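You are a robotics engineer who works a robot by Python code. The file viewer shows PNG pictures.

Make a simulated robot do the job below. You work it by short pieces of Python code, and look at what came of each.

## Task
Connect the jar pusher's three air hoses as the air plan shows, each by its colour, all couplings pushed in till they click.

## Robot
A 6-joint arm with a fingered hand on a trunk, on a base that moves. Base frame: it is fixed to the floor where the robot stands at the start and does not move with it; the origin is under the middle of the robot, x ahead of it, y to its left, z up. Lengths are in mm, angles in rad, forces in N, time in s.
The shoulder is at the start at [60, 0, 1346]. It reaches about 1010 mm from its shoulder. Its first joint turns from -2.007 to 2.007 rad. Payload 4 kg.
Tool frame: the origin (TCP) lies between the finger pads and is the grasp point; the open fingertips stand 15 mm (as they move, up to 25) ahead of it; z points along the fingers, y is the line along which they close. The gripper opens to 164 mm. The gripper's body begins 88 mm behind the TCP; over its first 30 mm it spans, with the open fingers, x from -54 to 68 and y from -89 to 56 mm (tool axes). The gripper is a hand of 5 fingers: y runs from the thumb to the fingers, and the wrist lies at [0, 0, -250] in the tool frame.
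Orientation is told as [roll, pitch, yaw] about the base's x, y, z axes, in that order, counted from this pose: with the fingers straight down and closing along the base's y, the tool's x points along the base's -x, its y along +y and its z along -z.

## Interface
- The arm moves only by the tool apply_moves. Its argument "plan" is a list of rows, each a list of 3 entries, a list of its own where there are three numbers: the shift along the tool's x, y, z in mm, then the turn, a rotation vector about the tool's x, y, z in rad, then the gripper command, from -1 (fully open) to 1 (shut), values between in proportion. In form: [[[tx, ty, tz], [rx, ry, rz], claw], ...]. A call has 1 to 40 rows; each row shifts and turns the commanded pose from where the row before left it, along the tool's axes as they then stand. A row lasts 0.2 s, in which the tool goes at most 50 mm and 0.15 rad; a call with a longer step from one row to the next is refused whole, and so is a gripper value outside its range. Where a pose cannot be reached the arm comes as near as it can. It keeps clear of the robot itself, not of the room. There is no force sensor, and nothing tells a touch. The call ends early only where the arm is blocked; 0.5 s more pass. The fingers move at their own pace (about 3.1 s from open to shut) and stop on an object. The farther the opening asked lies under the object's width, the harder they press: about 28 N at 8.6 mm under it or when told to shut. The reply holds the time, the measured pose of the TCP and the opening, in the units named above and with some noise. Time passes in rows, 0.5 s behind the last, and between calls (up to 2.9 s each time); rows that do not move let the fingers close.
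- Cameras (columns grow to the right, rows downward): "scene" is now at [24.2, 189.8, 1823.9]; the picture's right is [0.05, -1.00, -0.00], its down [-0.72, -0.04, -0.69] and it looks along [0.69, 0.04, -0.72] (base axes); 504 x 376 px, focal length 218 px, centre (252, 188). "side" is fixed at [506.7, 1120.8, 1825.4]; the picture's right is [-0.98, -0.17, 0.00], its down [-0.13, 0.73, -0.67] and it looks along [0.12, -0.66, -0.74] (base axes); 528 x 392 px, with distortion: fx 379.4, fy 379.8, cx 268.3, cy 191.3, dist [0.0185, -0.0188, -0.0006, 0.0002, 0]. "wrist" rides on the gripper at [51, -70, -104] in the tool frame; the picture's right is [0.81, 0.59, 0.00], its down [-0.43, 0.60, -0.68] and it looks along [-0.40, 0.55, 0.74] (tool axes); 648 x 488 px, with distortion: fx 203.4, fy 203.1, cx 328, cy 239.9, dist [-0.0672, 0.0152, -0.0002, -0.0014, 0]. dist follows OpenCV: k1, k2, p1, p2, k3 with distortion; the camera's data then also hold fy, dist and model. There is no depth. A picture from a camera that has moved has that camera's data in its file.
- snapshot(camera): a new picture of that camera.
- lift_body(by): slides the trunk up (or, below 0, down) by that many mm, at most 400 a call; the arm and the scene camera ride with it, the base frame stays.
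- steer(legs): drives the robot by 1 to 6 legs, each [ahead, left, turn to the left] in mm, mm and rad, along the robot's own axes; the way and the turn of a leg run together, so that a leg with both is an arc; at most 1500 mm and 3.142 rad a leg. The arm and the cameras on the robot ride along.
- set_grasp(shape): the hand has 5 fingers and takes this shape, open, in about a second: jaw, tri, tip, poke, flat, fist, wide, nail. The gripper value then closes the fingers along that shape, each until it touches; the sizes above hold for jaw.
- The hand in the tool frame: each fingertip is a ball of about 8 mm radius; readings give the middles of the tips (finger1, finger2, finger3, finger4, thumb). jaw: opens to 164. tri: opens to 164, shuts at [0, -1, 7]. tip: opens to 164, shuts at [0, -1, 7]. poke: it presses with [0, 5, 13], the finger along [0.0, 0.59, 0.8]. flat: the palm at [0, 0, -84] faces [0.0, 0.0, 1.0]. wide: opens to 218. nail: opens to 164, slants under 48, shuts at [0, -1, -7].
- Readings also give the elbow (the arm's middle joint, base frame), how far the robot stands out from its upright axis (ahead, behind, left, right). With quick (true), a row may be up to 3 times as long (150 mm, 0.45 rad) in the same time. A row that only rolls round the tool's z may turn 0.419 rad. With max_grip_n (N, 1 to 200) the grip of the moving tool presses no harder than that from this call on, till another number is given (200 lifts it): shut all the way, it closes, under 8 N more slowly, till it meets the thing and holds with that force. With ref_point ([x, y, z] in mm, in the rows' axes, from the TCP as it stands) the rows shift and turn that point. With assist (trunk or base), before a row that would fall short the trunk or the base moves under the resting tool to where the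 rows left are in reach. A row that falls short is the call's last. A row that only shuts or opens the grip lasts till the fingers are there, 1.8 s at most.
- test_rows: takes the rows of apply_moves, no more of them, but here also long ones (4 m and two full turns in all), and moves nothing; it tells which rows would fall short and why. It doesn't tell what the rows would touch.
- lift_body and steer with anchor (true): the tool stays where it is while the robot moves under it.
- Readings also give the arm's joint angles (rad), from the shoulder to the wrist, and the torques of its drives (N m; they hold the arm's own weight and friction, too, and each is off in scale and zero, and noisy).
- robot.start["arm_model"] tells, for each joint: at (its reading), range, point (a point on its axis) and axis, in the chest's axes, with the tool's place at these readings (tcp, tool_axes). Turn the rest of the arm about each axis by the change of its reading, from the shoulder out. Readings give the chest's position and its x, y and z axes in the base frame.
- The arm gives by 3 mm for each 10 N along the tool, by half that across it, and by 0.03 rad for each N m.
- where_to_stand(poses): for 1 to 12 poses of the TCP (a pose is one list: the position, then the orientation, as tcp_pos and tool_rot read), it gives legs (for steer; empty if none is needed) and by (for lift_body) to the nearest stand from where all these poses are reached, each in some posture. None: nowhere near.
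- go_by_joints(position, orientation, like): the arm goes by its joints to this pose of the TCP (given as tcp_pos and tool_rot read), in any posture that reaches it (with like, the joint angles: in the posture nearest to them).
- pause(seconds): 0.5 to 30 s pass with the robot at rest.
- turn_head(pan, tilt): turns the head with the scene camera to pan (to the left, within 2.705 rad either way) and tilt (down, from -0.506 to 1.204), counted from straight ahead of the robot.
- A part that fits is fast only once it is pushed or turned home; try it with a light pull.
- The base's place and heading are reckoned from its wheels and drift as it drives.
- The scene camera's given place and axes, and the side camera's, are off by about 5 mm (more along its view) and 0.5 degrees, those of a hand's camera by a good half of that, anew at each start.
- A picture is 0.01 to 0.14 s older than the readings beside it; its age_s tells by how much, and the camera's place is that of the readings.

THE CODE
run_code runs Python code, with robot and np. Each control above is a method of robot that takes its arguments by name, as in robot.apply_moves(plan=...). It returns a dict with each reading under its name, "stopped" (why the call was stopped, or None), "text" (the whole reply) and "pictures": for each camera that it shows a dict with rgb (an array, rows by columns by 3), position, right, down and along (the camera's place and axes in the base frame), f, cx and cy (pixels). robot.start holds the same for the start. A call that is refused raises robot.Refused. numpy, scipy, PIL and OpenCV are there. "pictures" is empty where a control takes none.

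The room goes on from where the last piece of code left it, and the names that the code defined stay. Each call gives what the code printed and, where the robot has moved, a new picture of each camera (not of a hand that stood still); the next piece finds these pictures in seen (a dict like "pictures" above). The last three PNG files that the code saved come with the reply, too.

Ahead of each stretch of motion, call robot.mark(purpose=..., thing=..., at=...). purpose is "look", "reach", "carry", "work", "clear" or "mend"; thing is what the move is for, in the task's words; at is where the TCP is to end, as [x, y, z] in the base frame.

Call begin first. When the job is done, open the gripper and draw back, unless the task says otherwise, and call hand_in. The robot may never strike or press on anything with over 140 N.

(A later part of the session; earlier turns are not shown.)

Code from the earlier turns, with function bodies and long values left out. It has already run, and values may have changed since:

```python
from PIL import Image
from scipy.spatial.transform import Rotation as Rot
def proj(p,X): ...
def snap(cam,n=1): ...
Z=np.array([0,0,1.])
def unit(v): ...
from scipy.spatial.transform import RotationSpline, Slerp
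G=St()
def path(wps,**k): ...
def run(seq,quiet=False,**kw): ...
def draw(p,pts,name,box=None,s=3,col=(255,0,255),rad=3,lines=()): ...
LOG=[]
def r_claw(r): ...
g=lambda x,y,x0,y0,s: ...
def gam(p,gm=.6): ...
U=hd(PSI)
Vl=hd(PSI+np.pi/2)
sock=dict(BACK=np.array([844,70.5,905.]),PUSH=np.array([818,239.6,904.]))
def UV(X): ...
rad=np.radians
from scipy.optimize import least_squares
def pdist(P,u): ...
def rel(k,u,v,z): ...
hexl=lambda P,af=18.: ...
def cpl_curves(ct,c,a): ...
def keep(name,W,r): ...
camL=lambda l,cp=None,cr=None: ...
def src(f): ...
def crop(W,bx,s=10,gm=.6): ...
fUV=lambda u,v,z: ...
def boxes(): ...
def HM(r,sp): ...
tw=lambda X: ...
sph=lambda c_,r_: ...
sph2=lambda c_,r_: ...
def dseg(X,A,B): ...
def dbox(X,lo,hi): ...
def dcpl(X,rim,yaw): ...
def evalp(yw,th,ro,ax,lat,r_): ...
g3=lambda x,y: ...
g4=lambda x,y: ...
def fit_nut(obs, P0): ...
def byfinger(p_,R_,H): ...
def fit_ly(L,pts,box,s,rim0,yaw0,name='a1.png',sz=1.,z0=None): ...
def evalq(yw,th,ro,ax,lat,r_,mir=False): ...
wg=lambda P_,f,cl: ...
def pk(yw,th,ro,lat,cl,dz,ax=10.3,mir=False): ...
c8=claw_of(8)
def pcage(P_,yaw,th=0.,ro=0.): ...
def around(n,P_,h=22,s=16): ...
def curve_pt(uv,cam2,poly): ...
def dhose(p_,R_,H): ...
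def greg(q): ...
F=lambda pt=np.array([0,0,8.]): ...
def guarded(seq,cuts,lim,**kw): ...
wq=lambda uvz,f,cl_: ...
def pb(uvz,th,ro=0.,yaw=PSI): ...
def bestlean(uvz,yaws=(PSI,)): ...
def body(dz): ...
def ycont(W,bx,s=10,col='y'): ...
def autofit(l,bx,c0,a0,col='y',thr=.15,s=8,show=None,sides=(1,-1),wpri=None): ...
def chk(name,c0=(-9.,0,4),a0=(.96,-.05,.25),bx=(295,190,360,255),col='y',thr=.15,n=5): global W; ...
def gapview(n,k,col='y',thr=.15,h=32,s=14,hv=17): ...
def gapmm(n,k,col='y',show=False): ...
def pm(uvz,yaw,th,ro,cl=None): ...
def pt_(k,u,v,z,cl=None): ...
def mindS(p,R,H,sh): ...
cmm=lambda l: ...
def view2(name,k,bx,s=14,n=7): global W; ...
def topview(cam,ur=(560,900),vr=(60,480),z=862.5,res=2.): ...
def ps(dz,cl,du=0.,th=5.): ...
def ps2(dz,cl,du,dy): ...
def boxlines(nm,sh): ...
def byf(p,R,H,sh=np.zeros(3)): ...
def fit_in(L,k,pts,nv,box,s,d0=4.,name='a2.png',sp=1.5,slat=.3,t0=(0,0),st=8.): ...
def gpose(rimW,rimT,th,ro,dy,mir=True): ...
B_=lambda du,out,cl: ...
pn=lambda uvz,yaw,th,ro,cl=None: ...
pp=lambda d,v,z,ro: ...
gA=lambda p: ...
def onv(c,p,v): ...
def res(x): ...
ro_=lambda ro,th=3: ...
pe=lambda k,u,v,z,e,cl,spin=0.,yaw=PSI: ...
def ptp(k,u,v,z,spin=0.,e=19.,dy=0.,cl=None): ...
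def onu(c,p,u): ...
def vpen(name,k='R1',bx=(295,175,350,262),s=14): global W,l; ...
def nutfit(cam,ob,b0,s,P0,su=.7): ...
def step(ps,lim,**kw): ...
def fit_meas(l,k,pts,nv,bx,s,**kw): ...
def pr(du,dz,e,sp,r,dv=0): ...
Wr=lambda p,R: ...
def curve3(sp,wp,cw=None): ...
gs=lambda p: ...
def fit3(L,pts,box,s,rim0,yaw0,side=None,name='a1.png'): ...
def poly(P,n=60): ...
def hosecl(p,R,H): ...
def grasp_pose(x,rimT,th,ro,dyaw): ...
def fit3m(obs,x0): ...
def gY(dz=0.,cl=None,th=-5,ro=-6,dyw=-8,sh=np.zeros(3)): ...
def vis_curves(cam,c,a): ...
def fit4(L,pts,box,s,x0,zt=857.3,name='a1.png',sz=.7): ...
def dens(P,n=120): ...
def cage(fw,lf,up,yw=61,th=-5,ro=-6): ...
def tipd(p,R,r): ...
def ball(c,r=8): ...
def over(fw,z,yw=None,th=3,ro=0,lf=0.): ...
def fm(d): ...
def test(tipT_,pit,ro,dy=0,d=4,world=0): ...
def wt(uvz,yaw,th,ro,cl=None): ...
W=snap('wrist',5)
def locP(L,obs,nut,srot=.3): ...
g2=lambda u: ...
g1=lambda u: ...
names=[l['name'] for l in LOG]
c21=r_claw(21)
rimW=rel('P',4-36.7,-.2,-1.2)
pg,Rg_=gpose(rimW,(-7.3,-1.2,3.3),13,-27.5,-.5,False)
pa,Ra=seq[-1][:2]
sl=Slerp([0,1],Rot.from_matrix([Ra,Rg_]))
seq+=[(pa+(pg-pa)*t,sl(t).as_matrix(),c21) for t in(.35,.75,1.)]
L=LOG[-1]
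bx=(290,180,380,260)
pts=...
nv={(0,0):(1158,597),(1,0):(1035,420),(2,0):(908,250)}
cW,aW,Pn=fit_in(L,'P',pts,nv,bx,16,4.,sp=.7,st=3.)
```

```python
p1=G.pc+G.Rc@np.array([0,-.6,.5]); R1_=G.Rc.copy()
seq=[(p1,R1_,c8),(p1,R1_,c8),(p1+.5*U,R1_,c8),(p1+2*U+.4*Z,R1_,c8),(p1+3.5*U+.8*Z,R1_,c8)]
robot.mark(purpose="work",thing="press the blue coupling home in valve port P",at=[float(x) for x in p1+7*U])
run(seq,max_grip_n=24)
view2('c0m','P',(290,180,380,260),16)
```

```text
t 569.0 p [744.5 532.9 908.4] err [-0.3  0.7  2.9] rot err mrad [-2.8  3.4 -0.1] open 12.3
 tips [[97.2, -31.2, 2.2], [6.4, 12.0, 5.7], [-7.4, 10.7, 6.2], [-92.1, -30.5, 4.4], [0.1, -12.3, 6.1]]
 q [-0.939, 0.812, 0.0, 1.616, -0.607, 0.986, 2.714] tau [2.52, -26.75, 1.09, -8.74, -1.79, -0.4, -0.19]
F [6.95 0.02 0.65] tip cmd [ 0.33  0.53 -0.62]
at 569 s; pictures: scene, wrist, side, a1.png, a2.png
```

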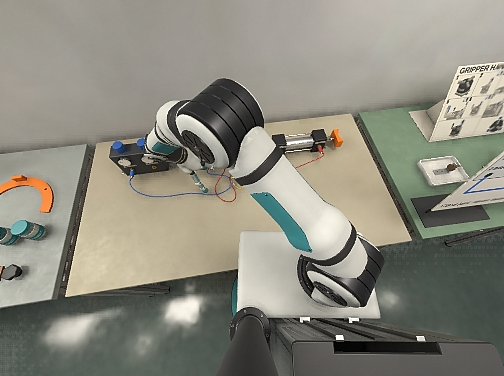

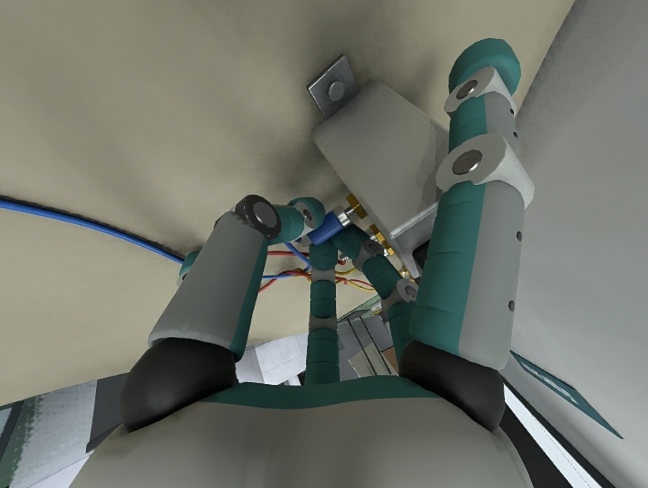

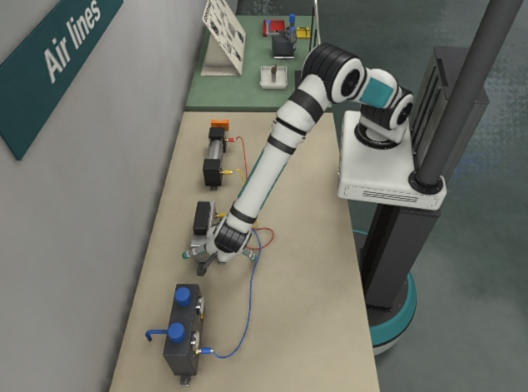

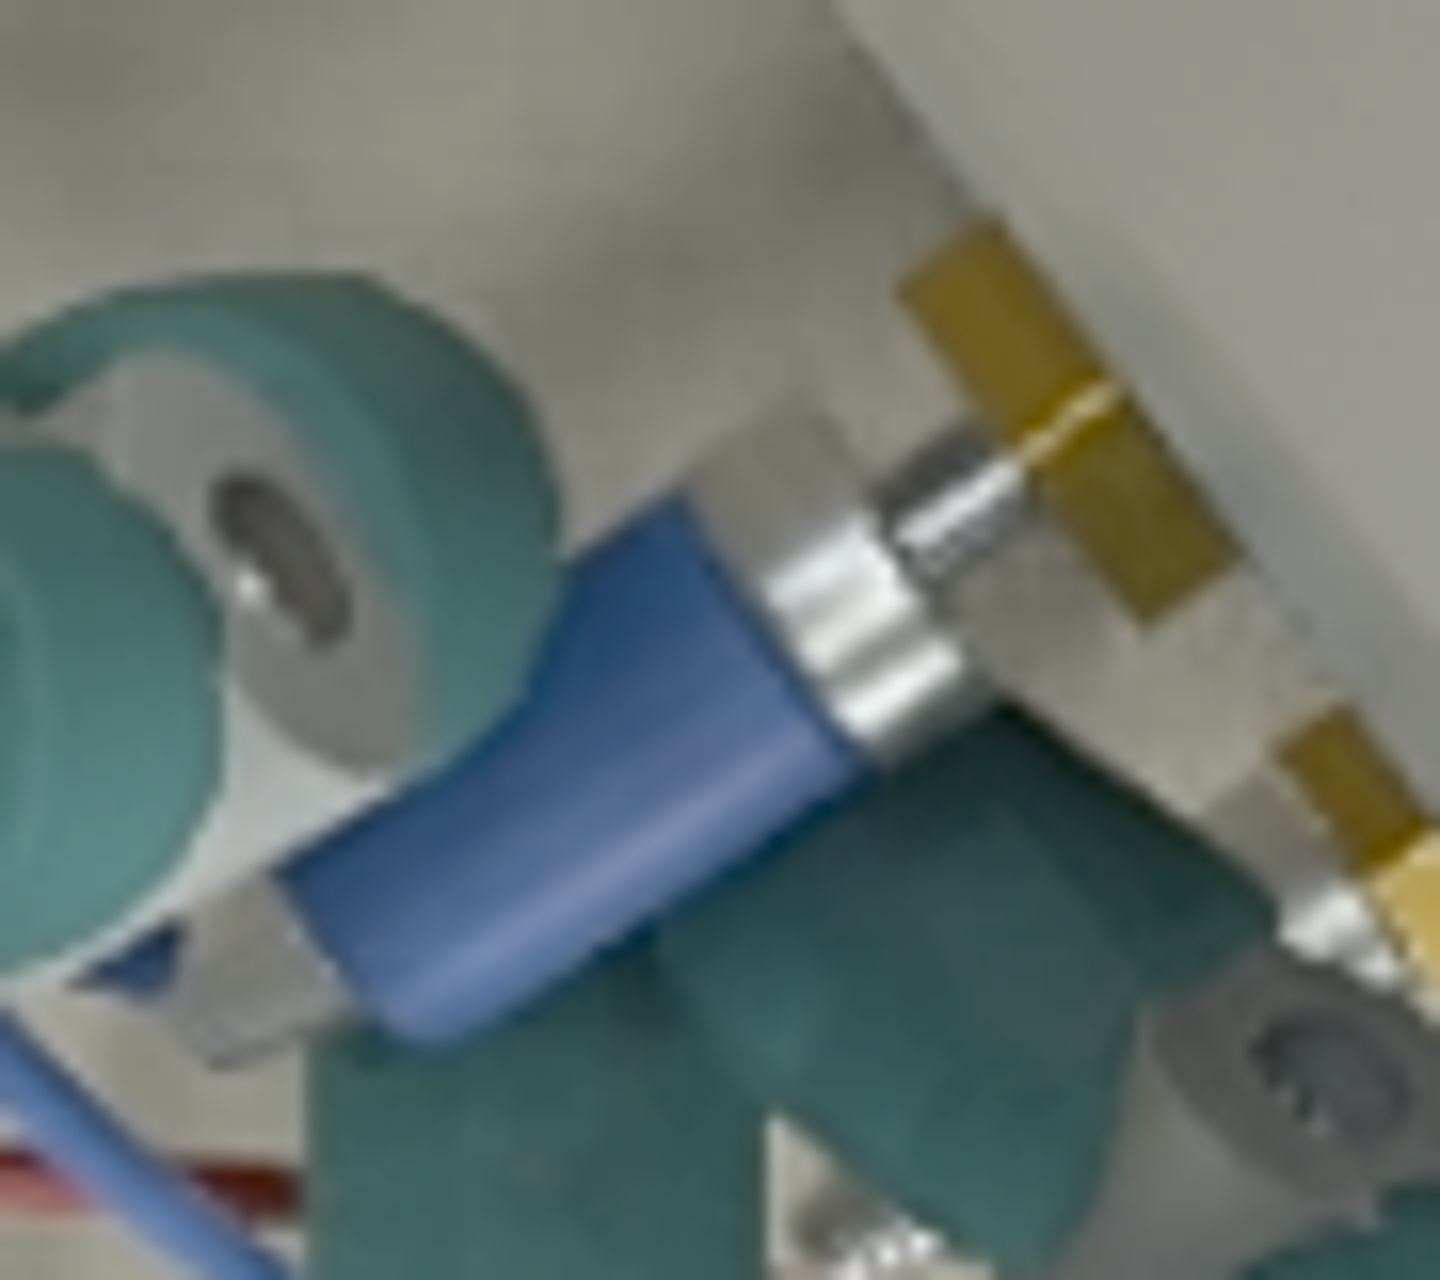

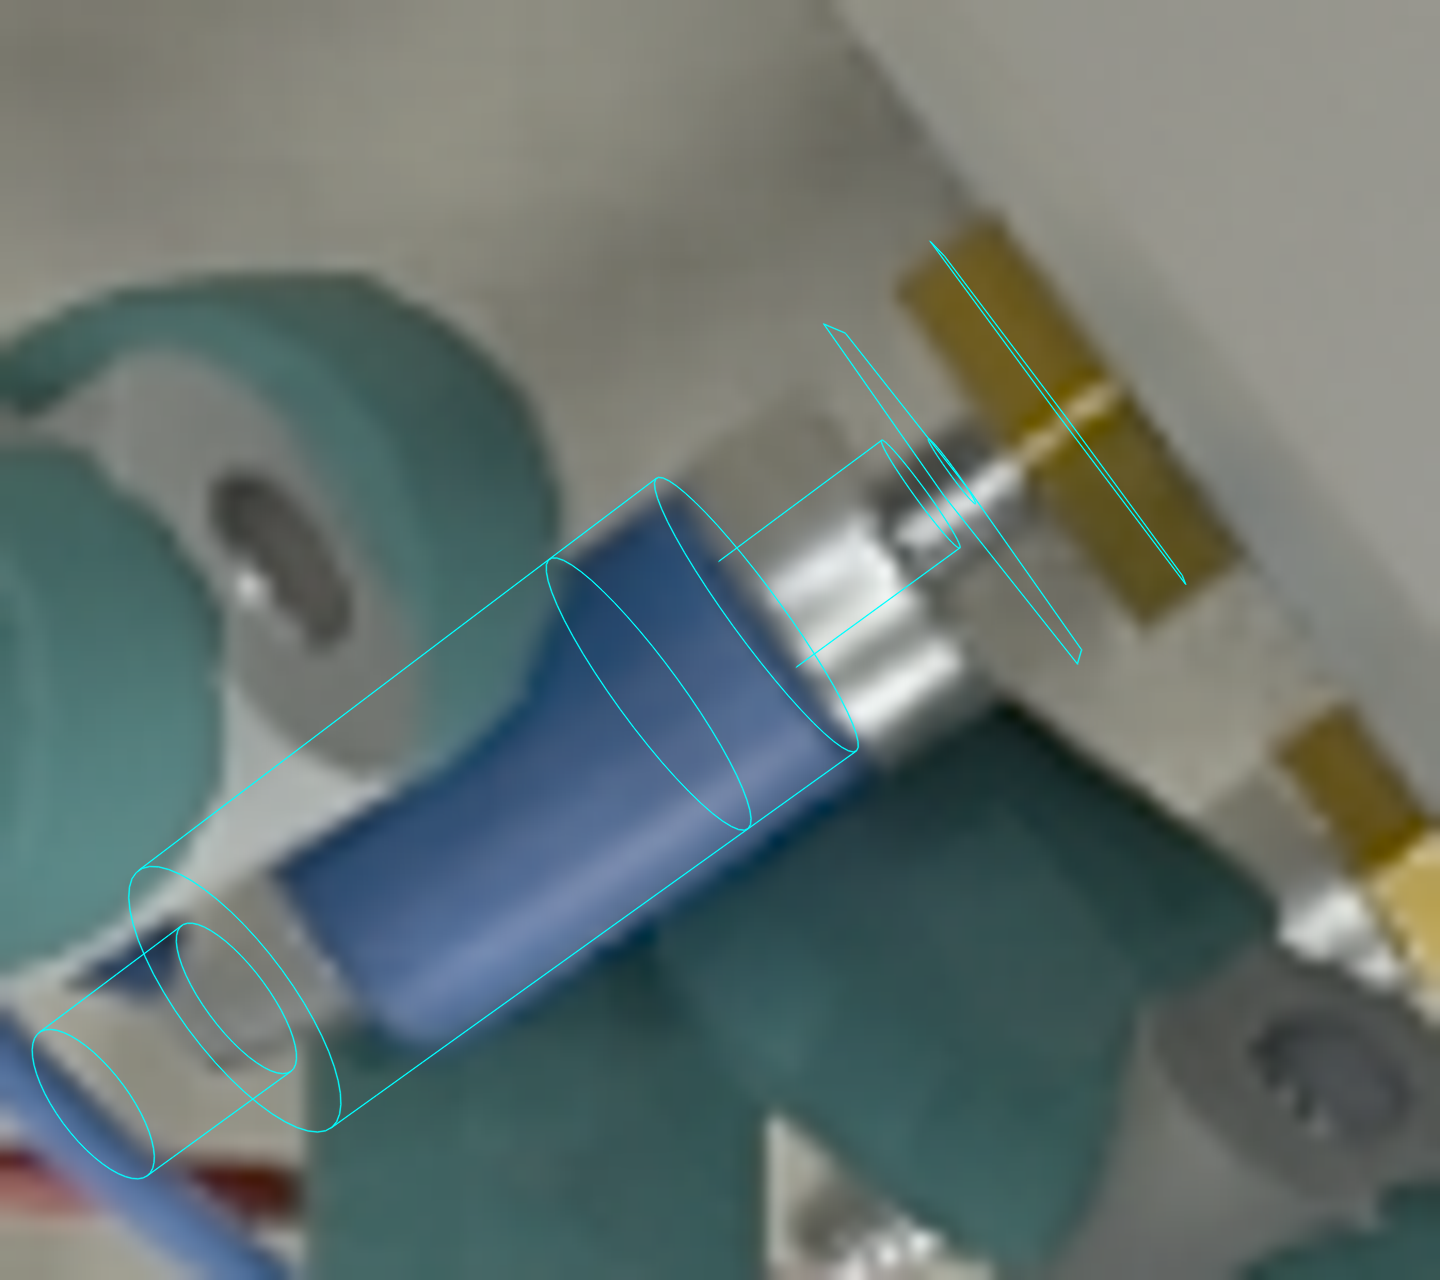

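```python
L=LOG[-1]
pts={'s':[(675,488),(575,560),(872,772),(700,895),(470,1040)],'rim':[(280,880),(320,950),(385,1025)],'front':[(700,522),(760,628),(850,745)],'collar':[(825,415),(875,510),(960,650)],'n':[(960,418),(880,475),(1030,520),(950,582)]}
nv={(0,0):(1145,628),(1,0):(1022,460),(2,0):(895,290)}
cW,aW,Pn=fit_in(L,'P',pts,nv,bx,16,4.,sp=2,st=3.)
print(UV(cW),UV(Pn))
```

```text
c0m depth 3.2 dir [-10.08  -3.48] shift [ 2.89 -0.51  0.35] rim tool [-7.03 -4.37 -2.13] a tool [0.93 0.12 0.35] cost 15.7
[812.42 411.77 903.89] [845.32 405.86 902.06]
at 569 s; pictures: a2.png
```

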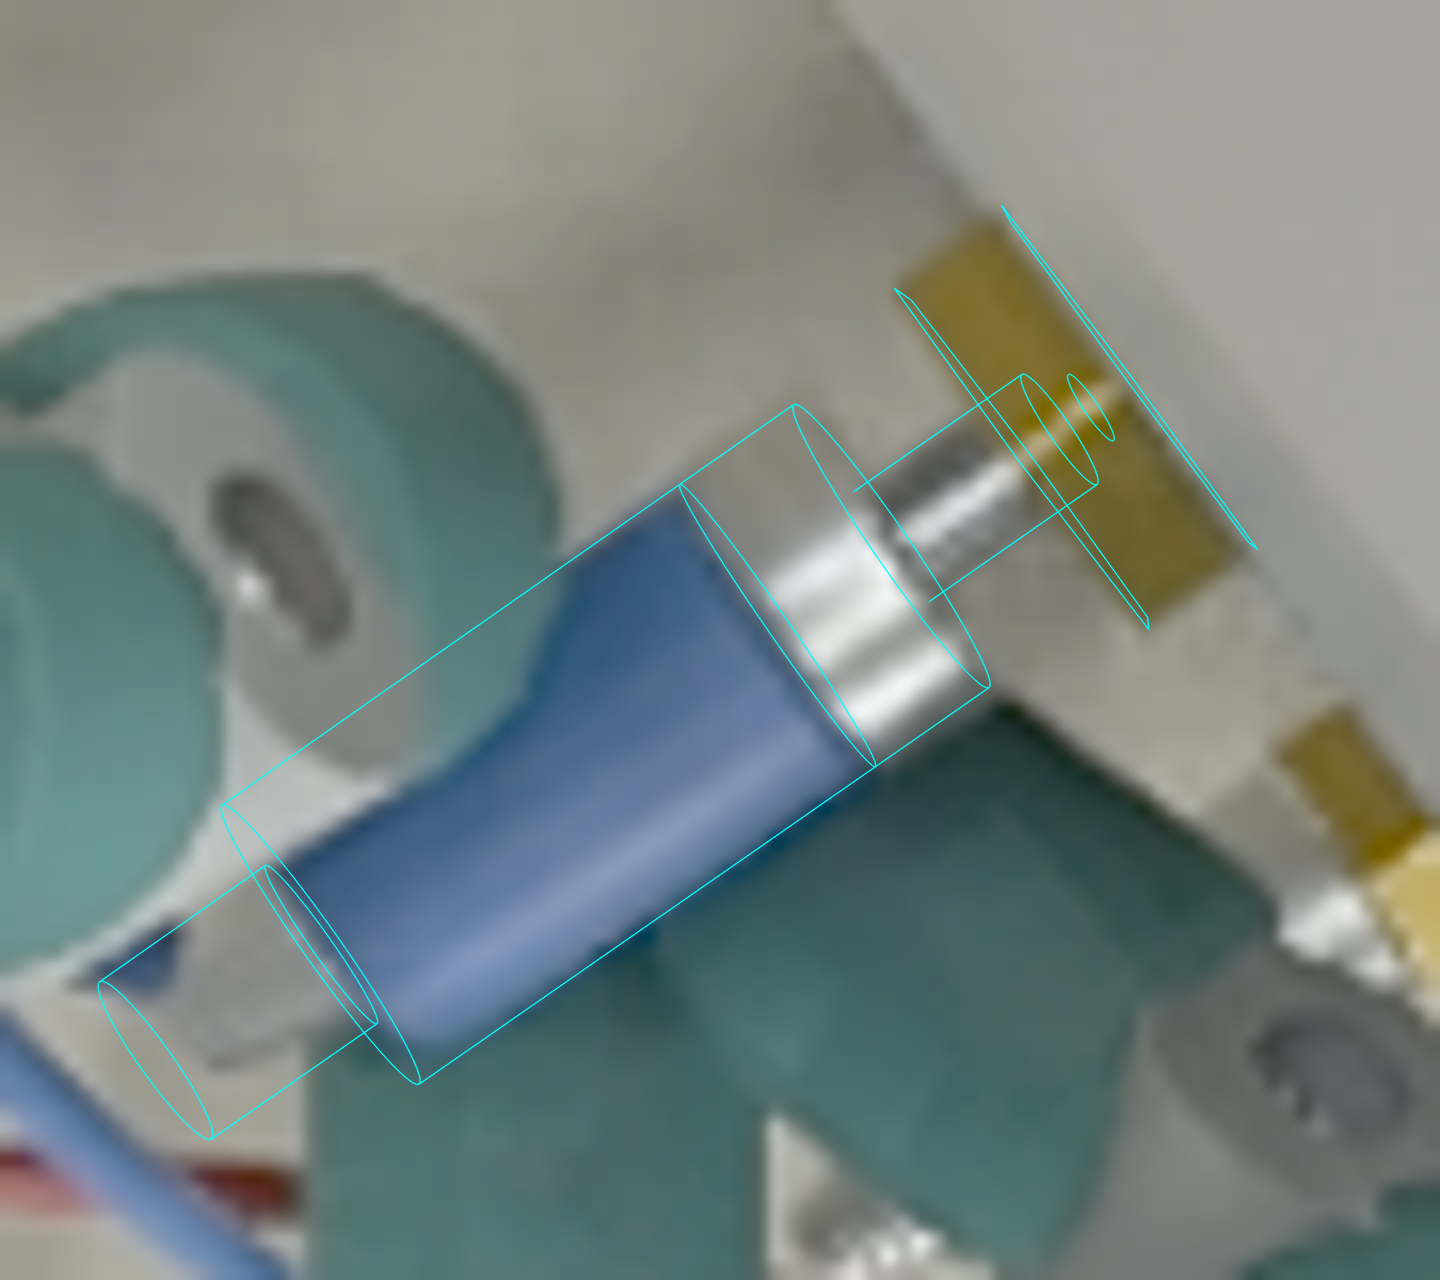

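```python
def fit_ing(L,k,pts,nv,box,s,d0,y0=-1.,name='a2.png',sp=2.):
    cam=camL(L); P0=sock[k]; px=lambda u:np.array(g(*u,box[0],box[1],s)); Lt=36.7; vr=unit(P0-cam['position'])
    def ca(x):
        P=P0+x[3:6]; a=unit(U+x[1]*Vl+x[2]*Z); return P+x[6]*Vl+x[7]*Z+(x[0]-Lt)*a,a,P
    def res(x):
        c_,a,P=ca(x); C=cpl_curves(cam,c_,a); o=[]
        for kk,L_ in pts.items():
            Ps=[proj(cam,C[kk+t]) for t in('+1','-1')] if kk in('s','n','b') else [proj(cam,C[kk])]
            o+=[min(pdist(Q_,px(u)) for Q_ in Ps)/.7 for u in L_]
        for (i,dep),u in nv.items(): o+=list((proj(cam,hexl(P+dep*U,16)[i])-px(u))/.4)
        rt=L['Rc'].T@(c_-L['pc']); at=L['Rc'].T@a; y=rt[1]-rt[0]*at[1]/at[0]
        return np.r_[o,x[3:6]/np.r_[20,20,20],(x[3:6]@vr)/.8,x[6:]/.3,(y-y0)/.4,np.degrees(x[1:3])/8]
    f=least_squares(res,[d0,0,0,0,0,0,0,0],x_scale=[1,.05,.05,1,1,1,1,1]); c_,a,P=ca(f.x)
    rt=L['Rc'].T@(c_-L['pc']); at=L['Rc'].T@a
    print(L['name'],'depth %.1f'%f.x[0],'dir',np.degrees(f.x[1:3]),'shift',UV(f.x[3:6]),'rim tool',rt,'a tool',at,'cost %.1f'%f.cost)
    if name: draw(gam(cam,.5),[],name,box,s,lines=list(cpl_curves(cam,c_,a).values())+[hexl(P,16),hexl(P+5*U,16)],col=(0,255,255))
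    return c_,a,P
pts['s']=[(675,488),(575,560),(872,772),(700,895)]; pts['rim']=[(385,1025),(350,985),(320,950)]
cW,aW,Pn=fit_ing(L,'P',pts,nv,bx,16,4.)
```

```text
c0m depth 3.3 dir [-6.89 -2.81] shift [ 2.86 -1.68 -0.37] rim tool [-7.85 -2.14  0.28] a tool [0.94 0.08 0.32] cost 8.5
at 569 s; pictures: a2.png
```

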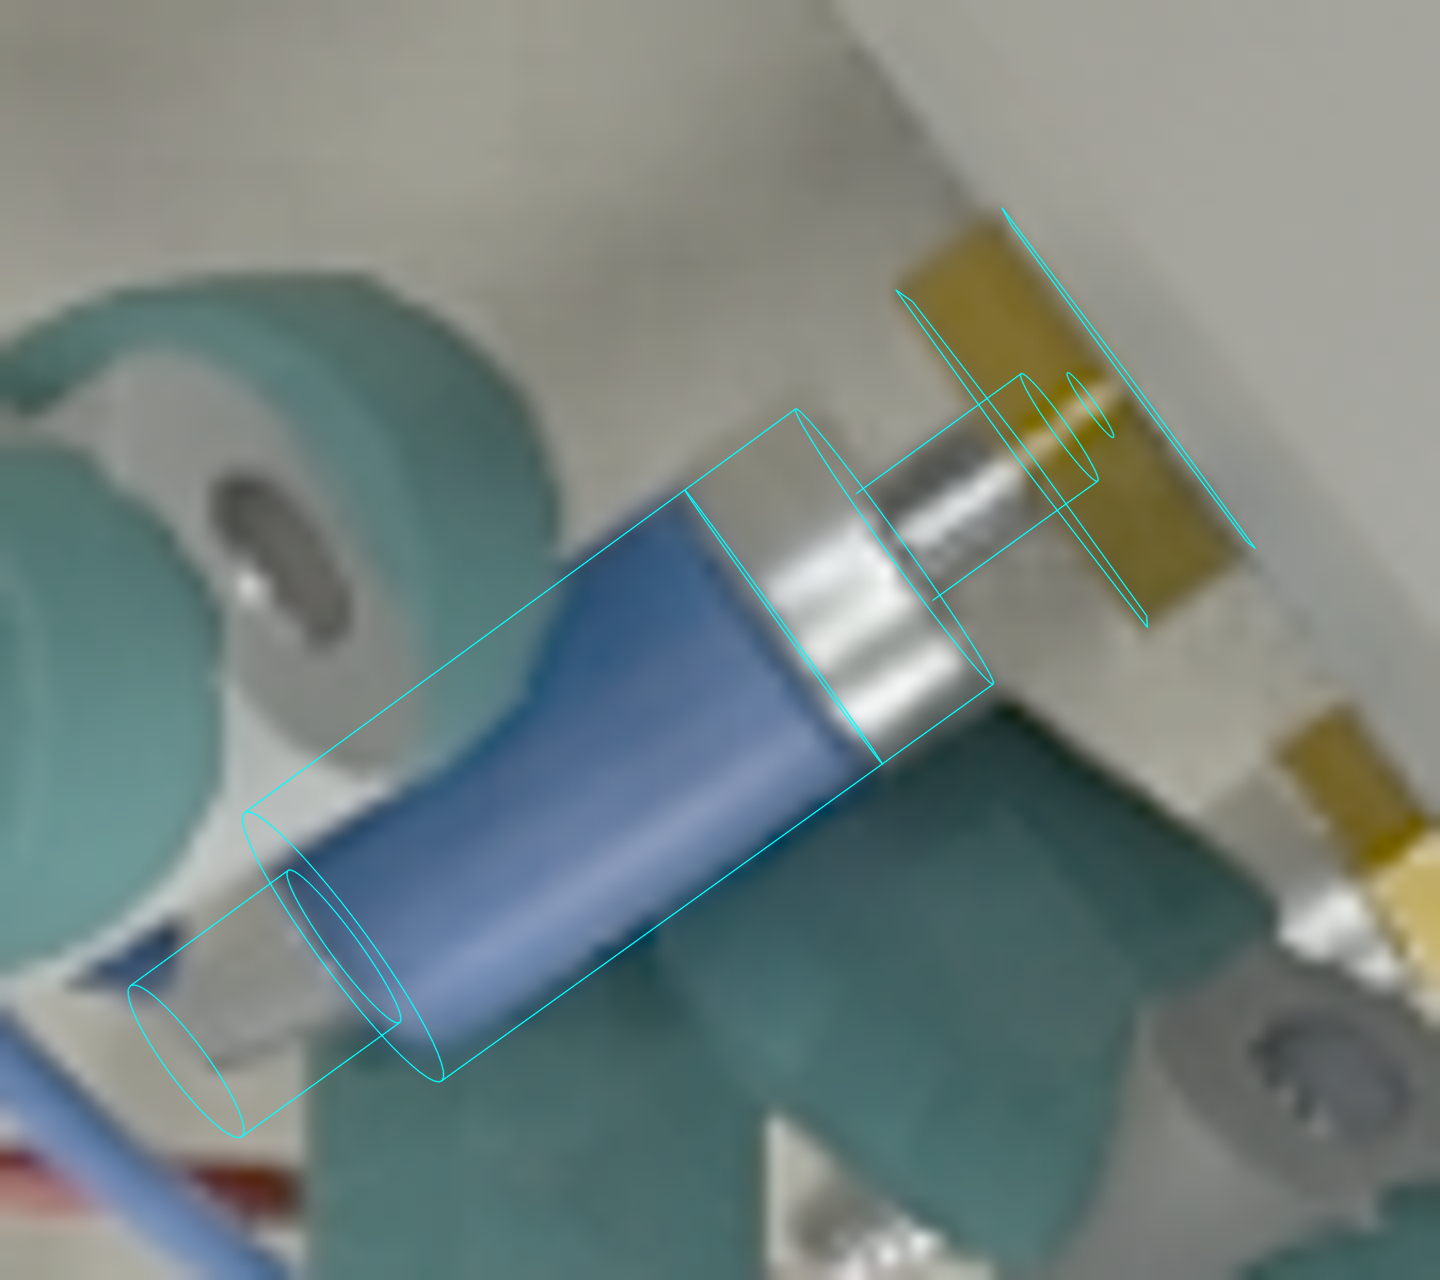

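```python
pA=G.pc.copy(); RA=G.Rc.copy(); tr_=-.52*Vl+.85*Z
Rn=Rot.from_rotvec(np.cross(tr_,U)*rad(2)).as_matrix()@RA
print(np.degrees(UV(Rn@RA.T@U)[1:]))
seq=path([(pA+6.5*U+1.1*tr_,Rn,c8)],v=1.8,w=.02,ramp=1); print(len(seq))
run(seq)
def look(name,bx=(290,180,380,260),s=16):
    global W
    W=snap('wrist',1); W=snap('wrist',7); keep(name,W,G.r); print('F uv',UV(F()),'tcp',UV(G.pc)); Image.fromarray(crop(W,bx,s,.6)).save('a1.png')
look('c0n')
```

```text
[ 1.04 -1.7 ]
5
t 570.5 p [748.3 534.  909.1] err [-3.   1.3  2.7] rot err mrad [-9.6  0.9 -2.9] open 11.6
 tips [[95.8, -29.4, 3.5], [6.1, 11.9, 6.6], [-8.9, 11.4, 5.9], [-88.1, -29.0, 4.0], [-0.7, -13.6, 7.3]]
 q [-0.929, 0.822, 0.0, 1.59, -0.586, 1.005, 2.655] tau [3.64, -27.19, 0.65, -10.07, -2.56, -1.02, -0.23]
F uv [11.15 -1.83 -0.42] tcp [826.21 407.03 906.43]
at 571 s; pictures: scene, wrist, side, a1.png
```

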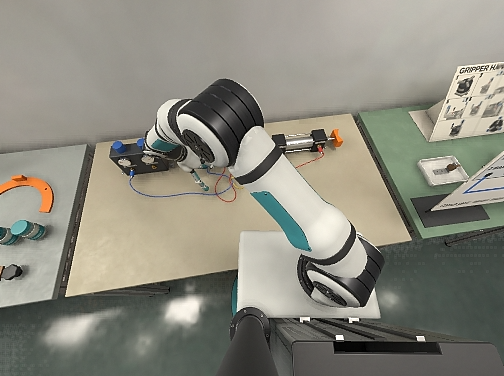

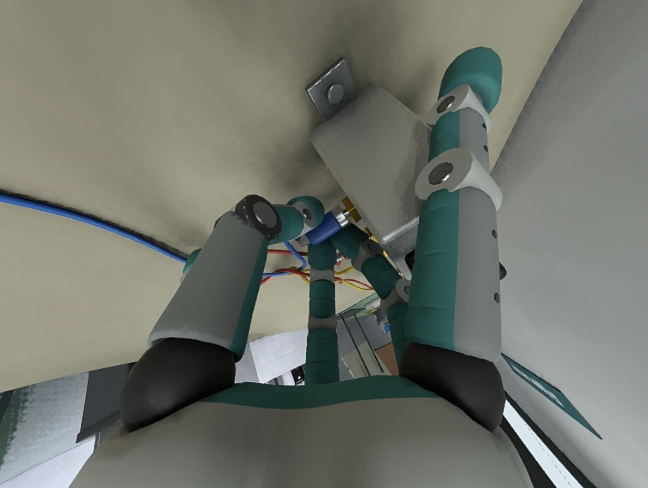

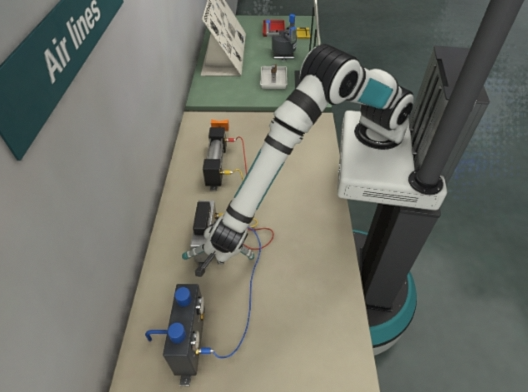

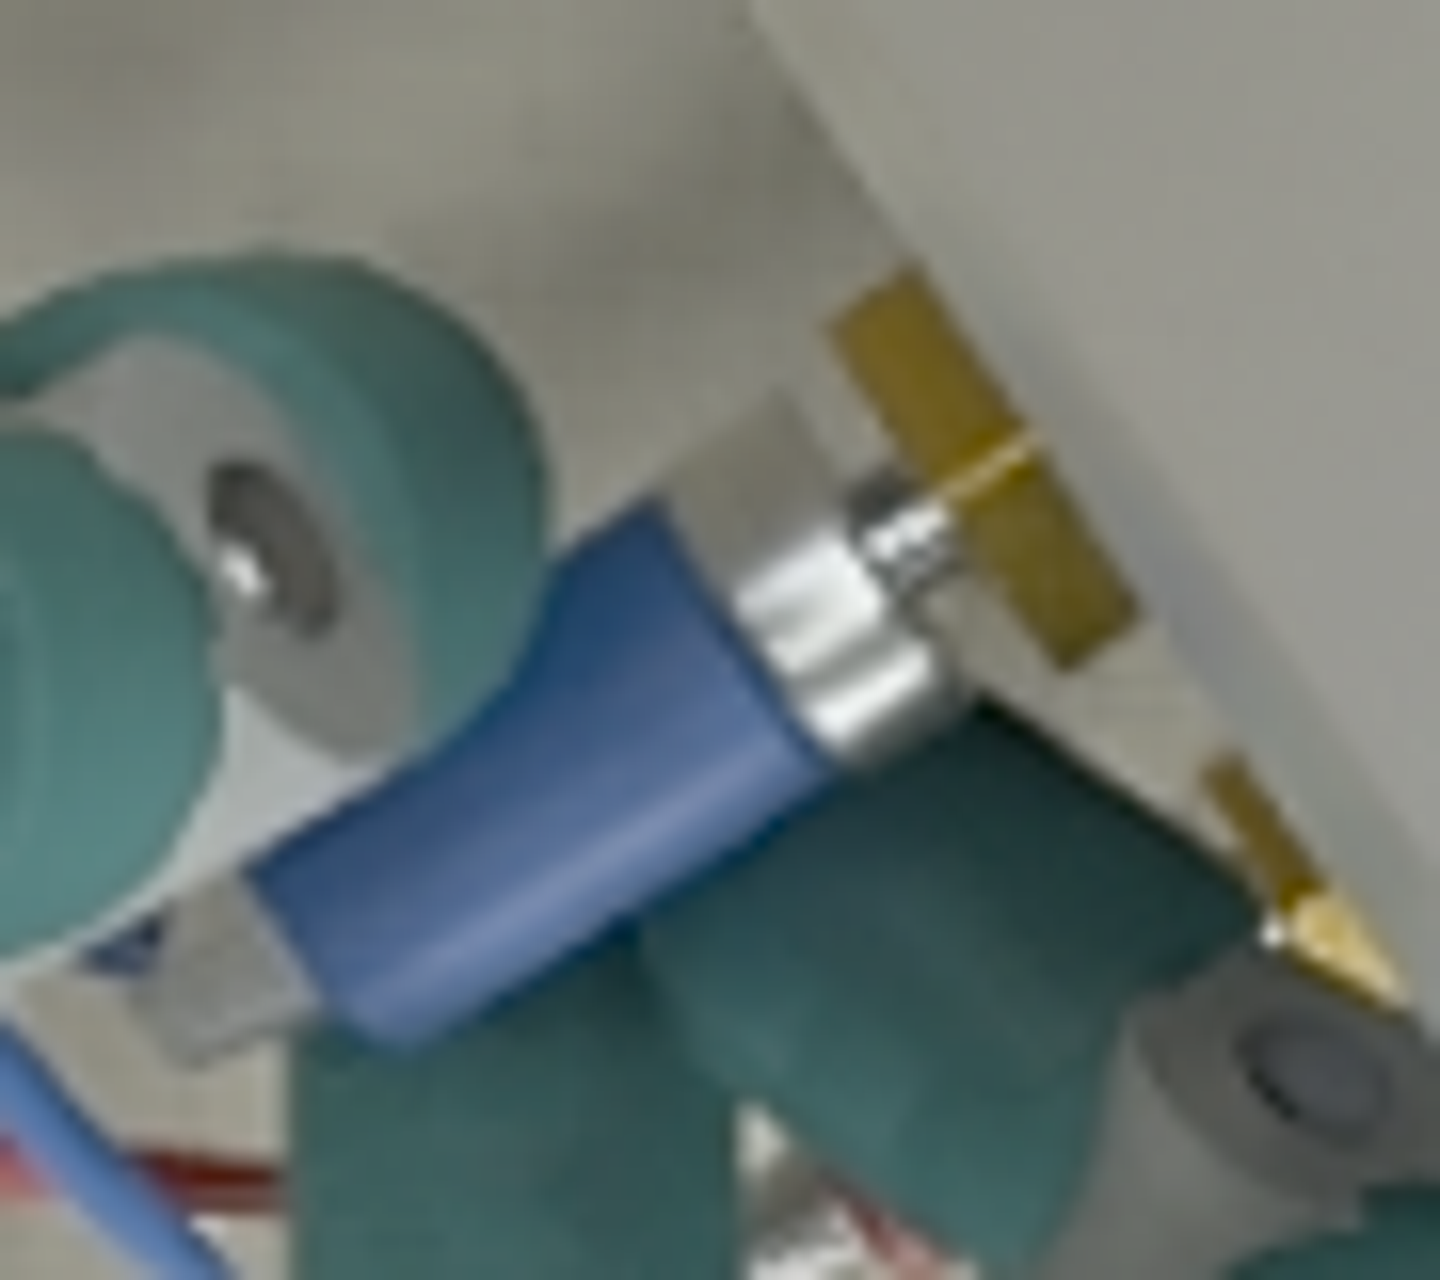

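```python
seq=path([(G.pc+6.5*U+.3*Vl,G.Rc,c8)],v=1.8,w=.02,ramp=1); print(len(seq))
run(seq); look('c0o')
```

```text
5
t 571.9 p [752.5 534.2 910.7] err [-5.2  0.2  4.3] rot err mrad [-8.2 -3.9 -0.9] open 12.8
 tips [[95.8, -29.4, 3.5], [3.1, 11.0, 3.8], [-10.5, 10.0, 5.6], [-88.1, -29.0, 4.0], [0.2, -13.1, 6.0]]
 q [-0.925, 0.827, 0.0, 1.58, -0.592, 1.007, 2.656] tau [6.52, -30.3, 0.85, -11.95, -3.98, -1.23, -0.42]
F uv [16.9  -4.34  1.85] tcp [832.71 407.33 906.43]
at 572 s; pictures: scene, wrist, side, a1.png
```

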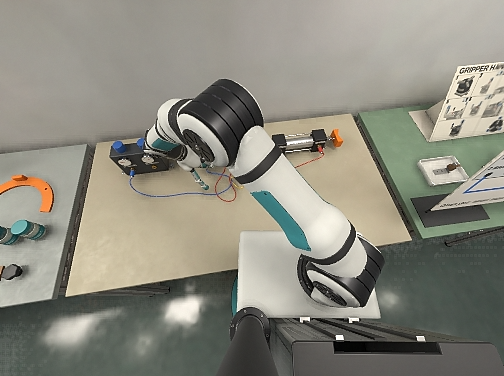

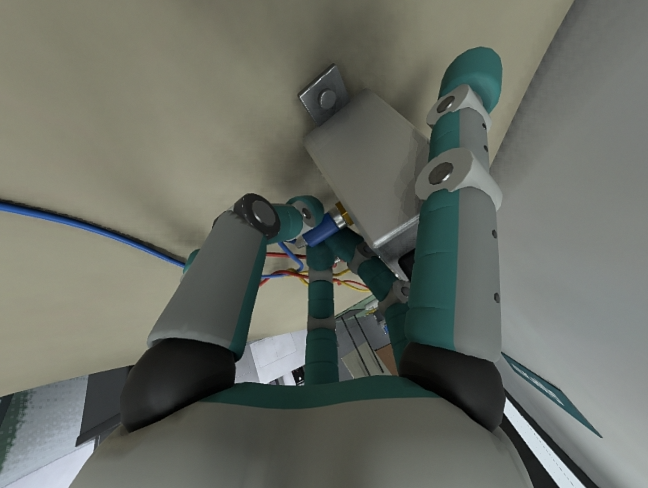

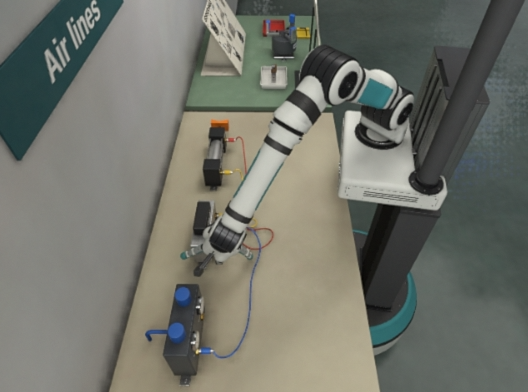

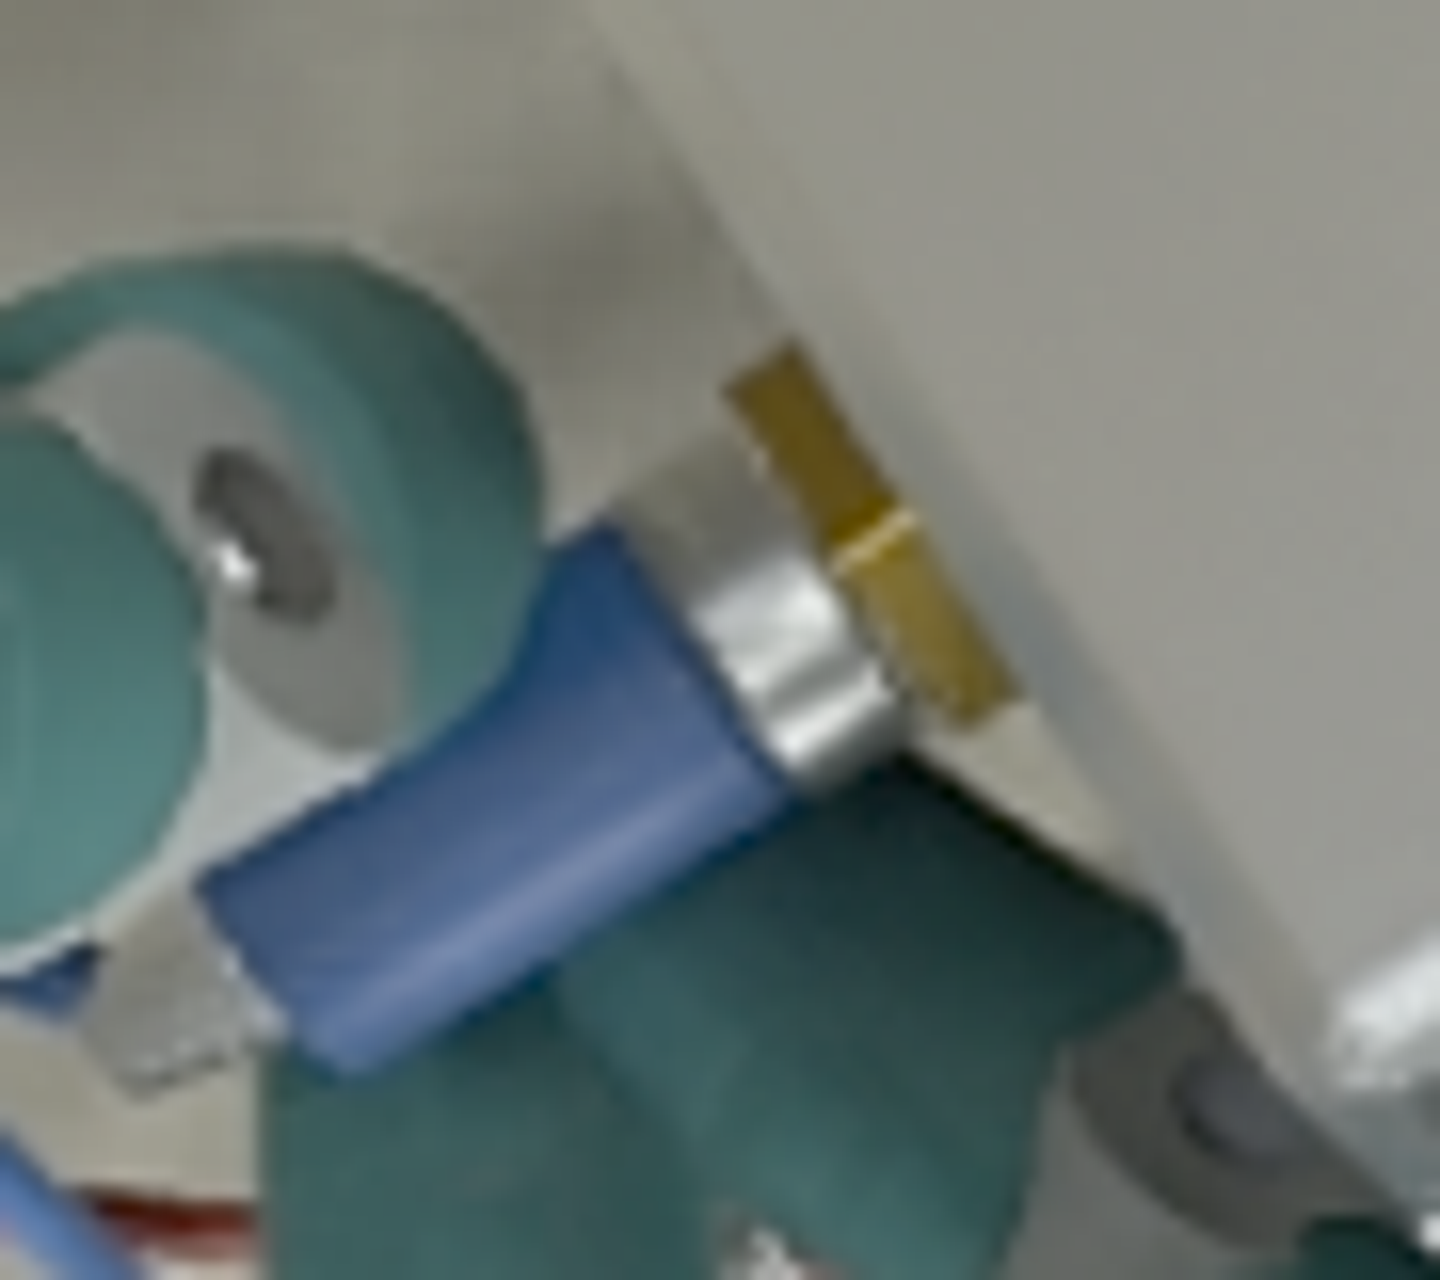

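```python
seq=path([(G.pc+2.5*U+.6*Vl-.3*Z,G.Rc,c8)],v=1.5,w=.02,ramp=1); print(len(seq))
run(seq); look('c0p')
```

```text
3
t 572.6 p [752.7 534.8 910.1] err [-7.4 -0.2  4. ] rot err mrad [-10.6  -6.6  -4.4] open 12.4
 tips [[95.8, -29.4, 3.5], [1.7, 11.2, 4.9], [-10.6, 9.7, 5.5], [-88.1, -29.0, 4.0], [0.1, -13.3, 6.5]]
 q [-0.925, 0.833, 0.0, 1.573, -0.593, 1.011, 2.658] tau [6.73, -29.27, 0.76, -13.18, -4.43, -2.04, -0.39]
F uv [20.61 -3.93 -0.72] tcp [835.21 407.93 906.13]
at 573 s; pictures: scene, wrist, side, a1.png
```

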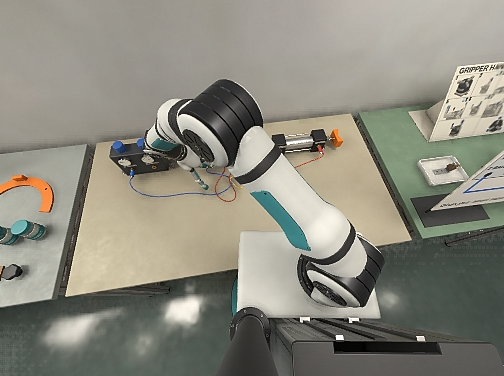

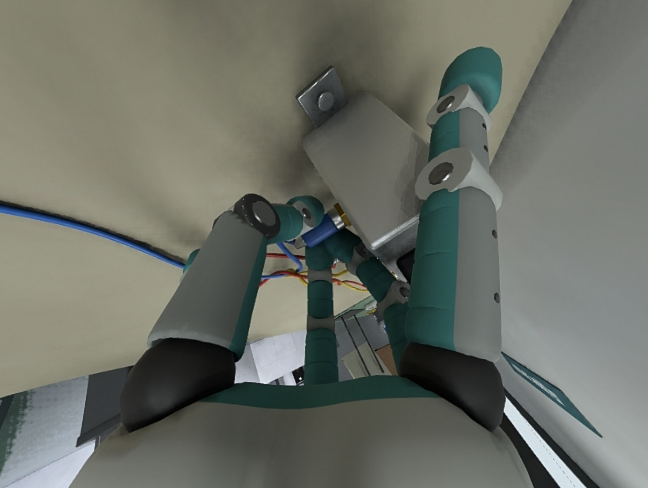

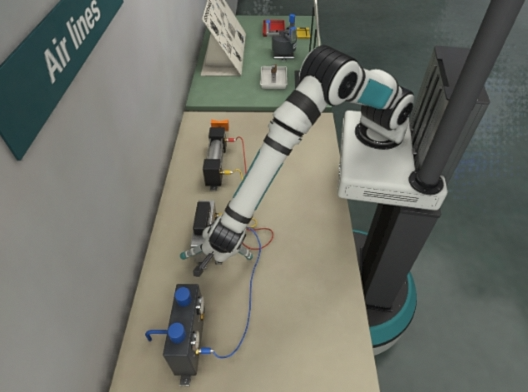

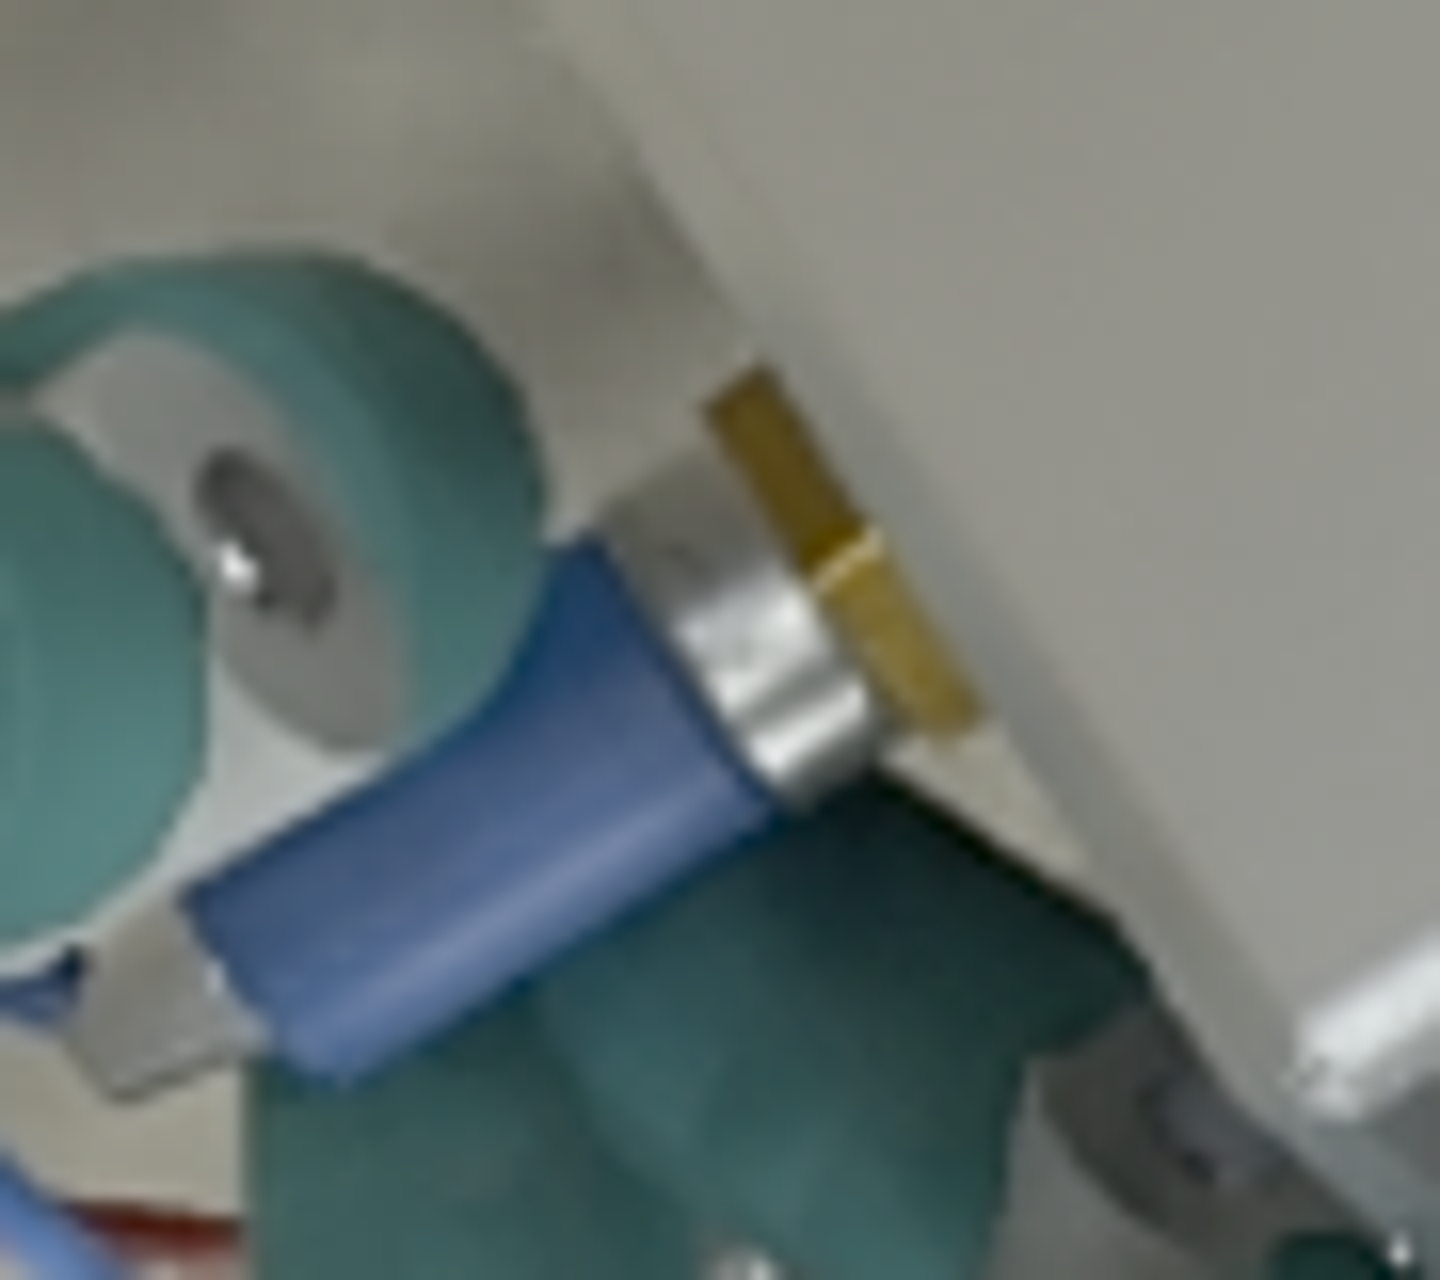

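```python
robot.mark(purpose="work",thing="light pull on the blue coupling at P",at=[float(x) for x in G.pc-14.5*U])
seq=path([(G.pc-14.5*U-.3*Vl,G.Rc,c8)],v=4,w=.02,ramp=1); print(len(seq))
run(seq); look('c0q')
```

```text
5
t 573.8 p [750.2 533.5 909.9] err [4.4 1.1 3.8] rot err mrad [-6.2 -7.5  1.3] open 12.5
 tips [[95.8, -29.4, 3.5], [3.5, 10.7, 5.4], [-8.9, 9.9, 6.4], [-88.1, -29.0, 4.0], [0.0, -13.5, 5.8]]
 q [-0.93, 0.817, 0.0, 1.597, -0.597, 0.998, 2.667] tau [-0.62, -24.39, 0.77, -4.21, 0.39, 0.66, -0.22]
F uv [-4.02  0.61 -0.61] tcp [820.71 407.63 906.13]
at 574 s; pictures: scene, wrist, side, a1.png
```

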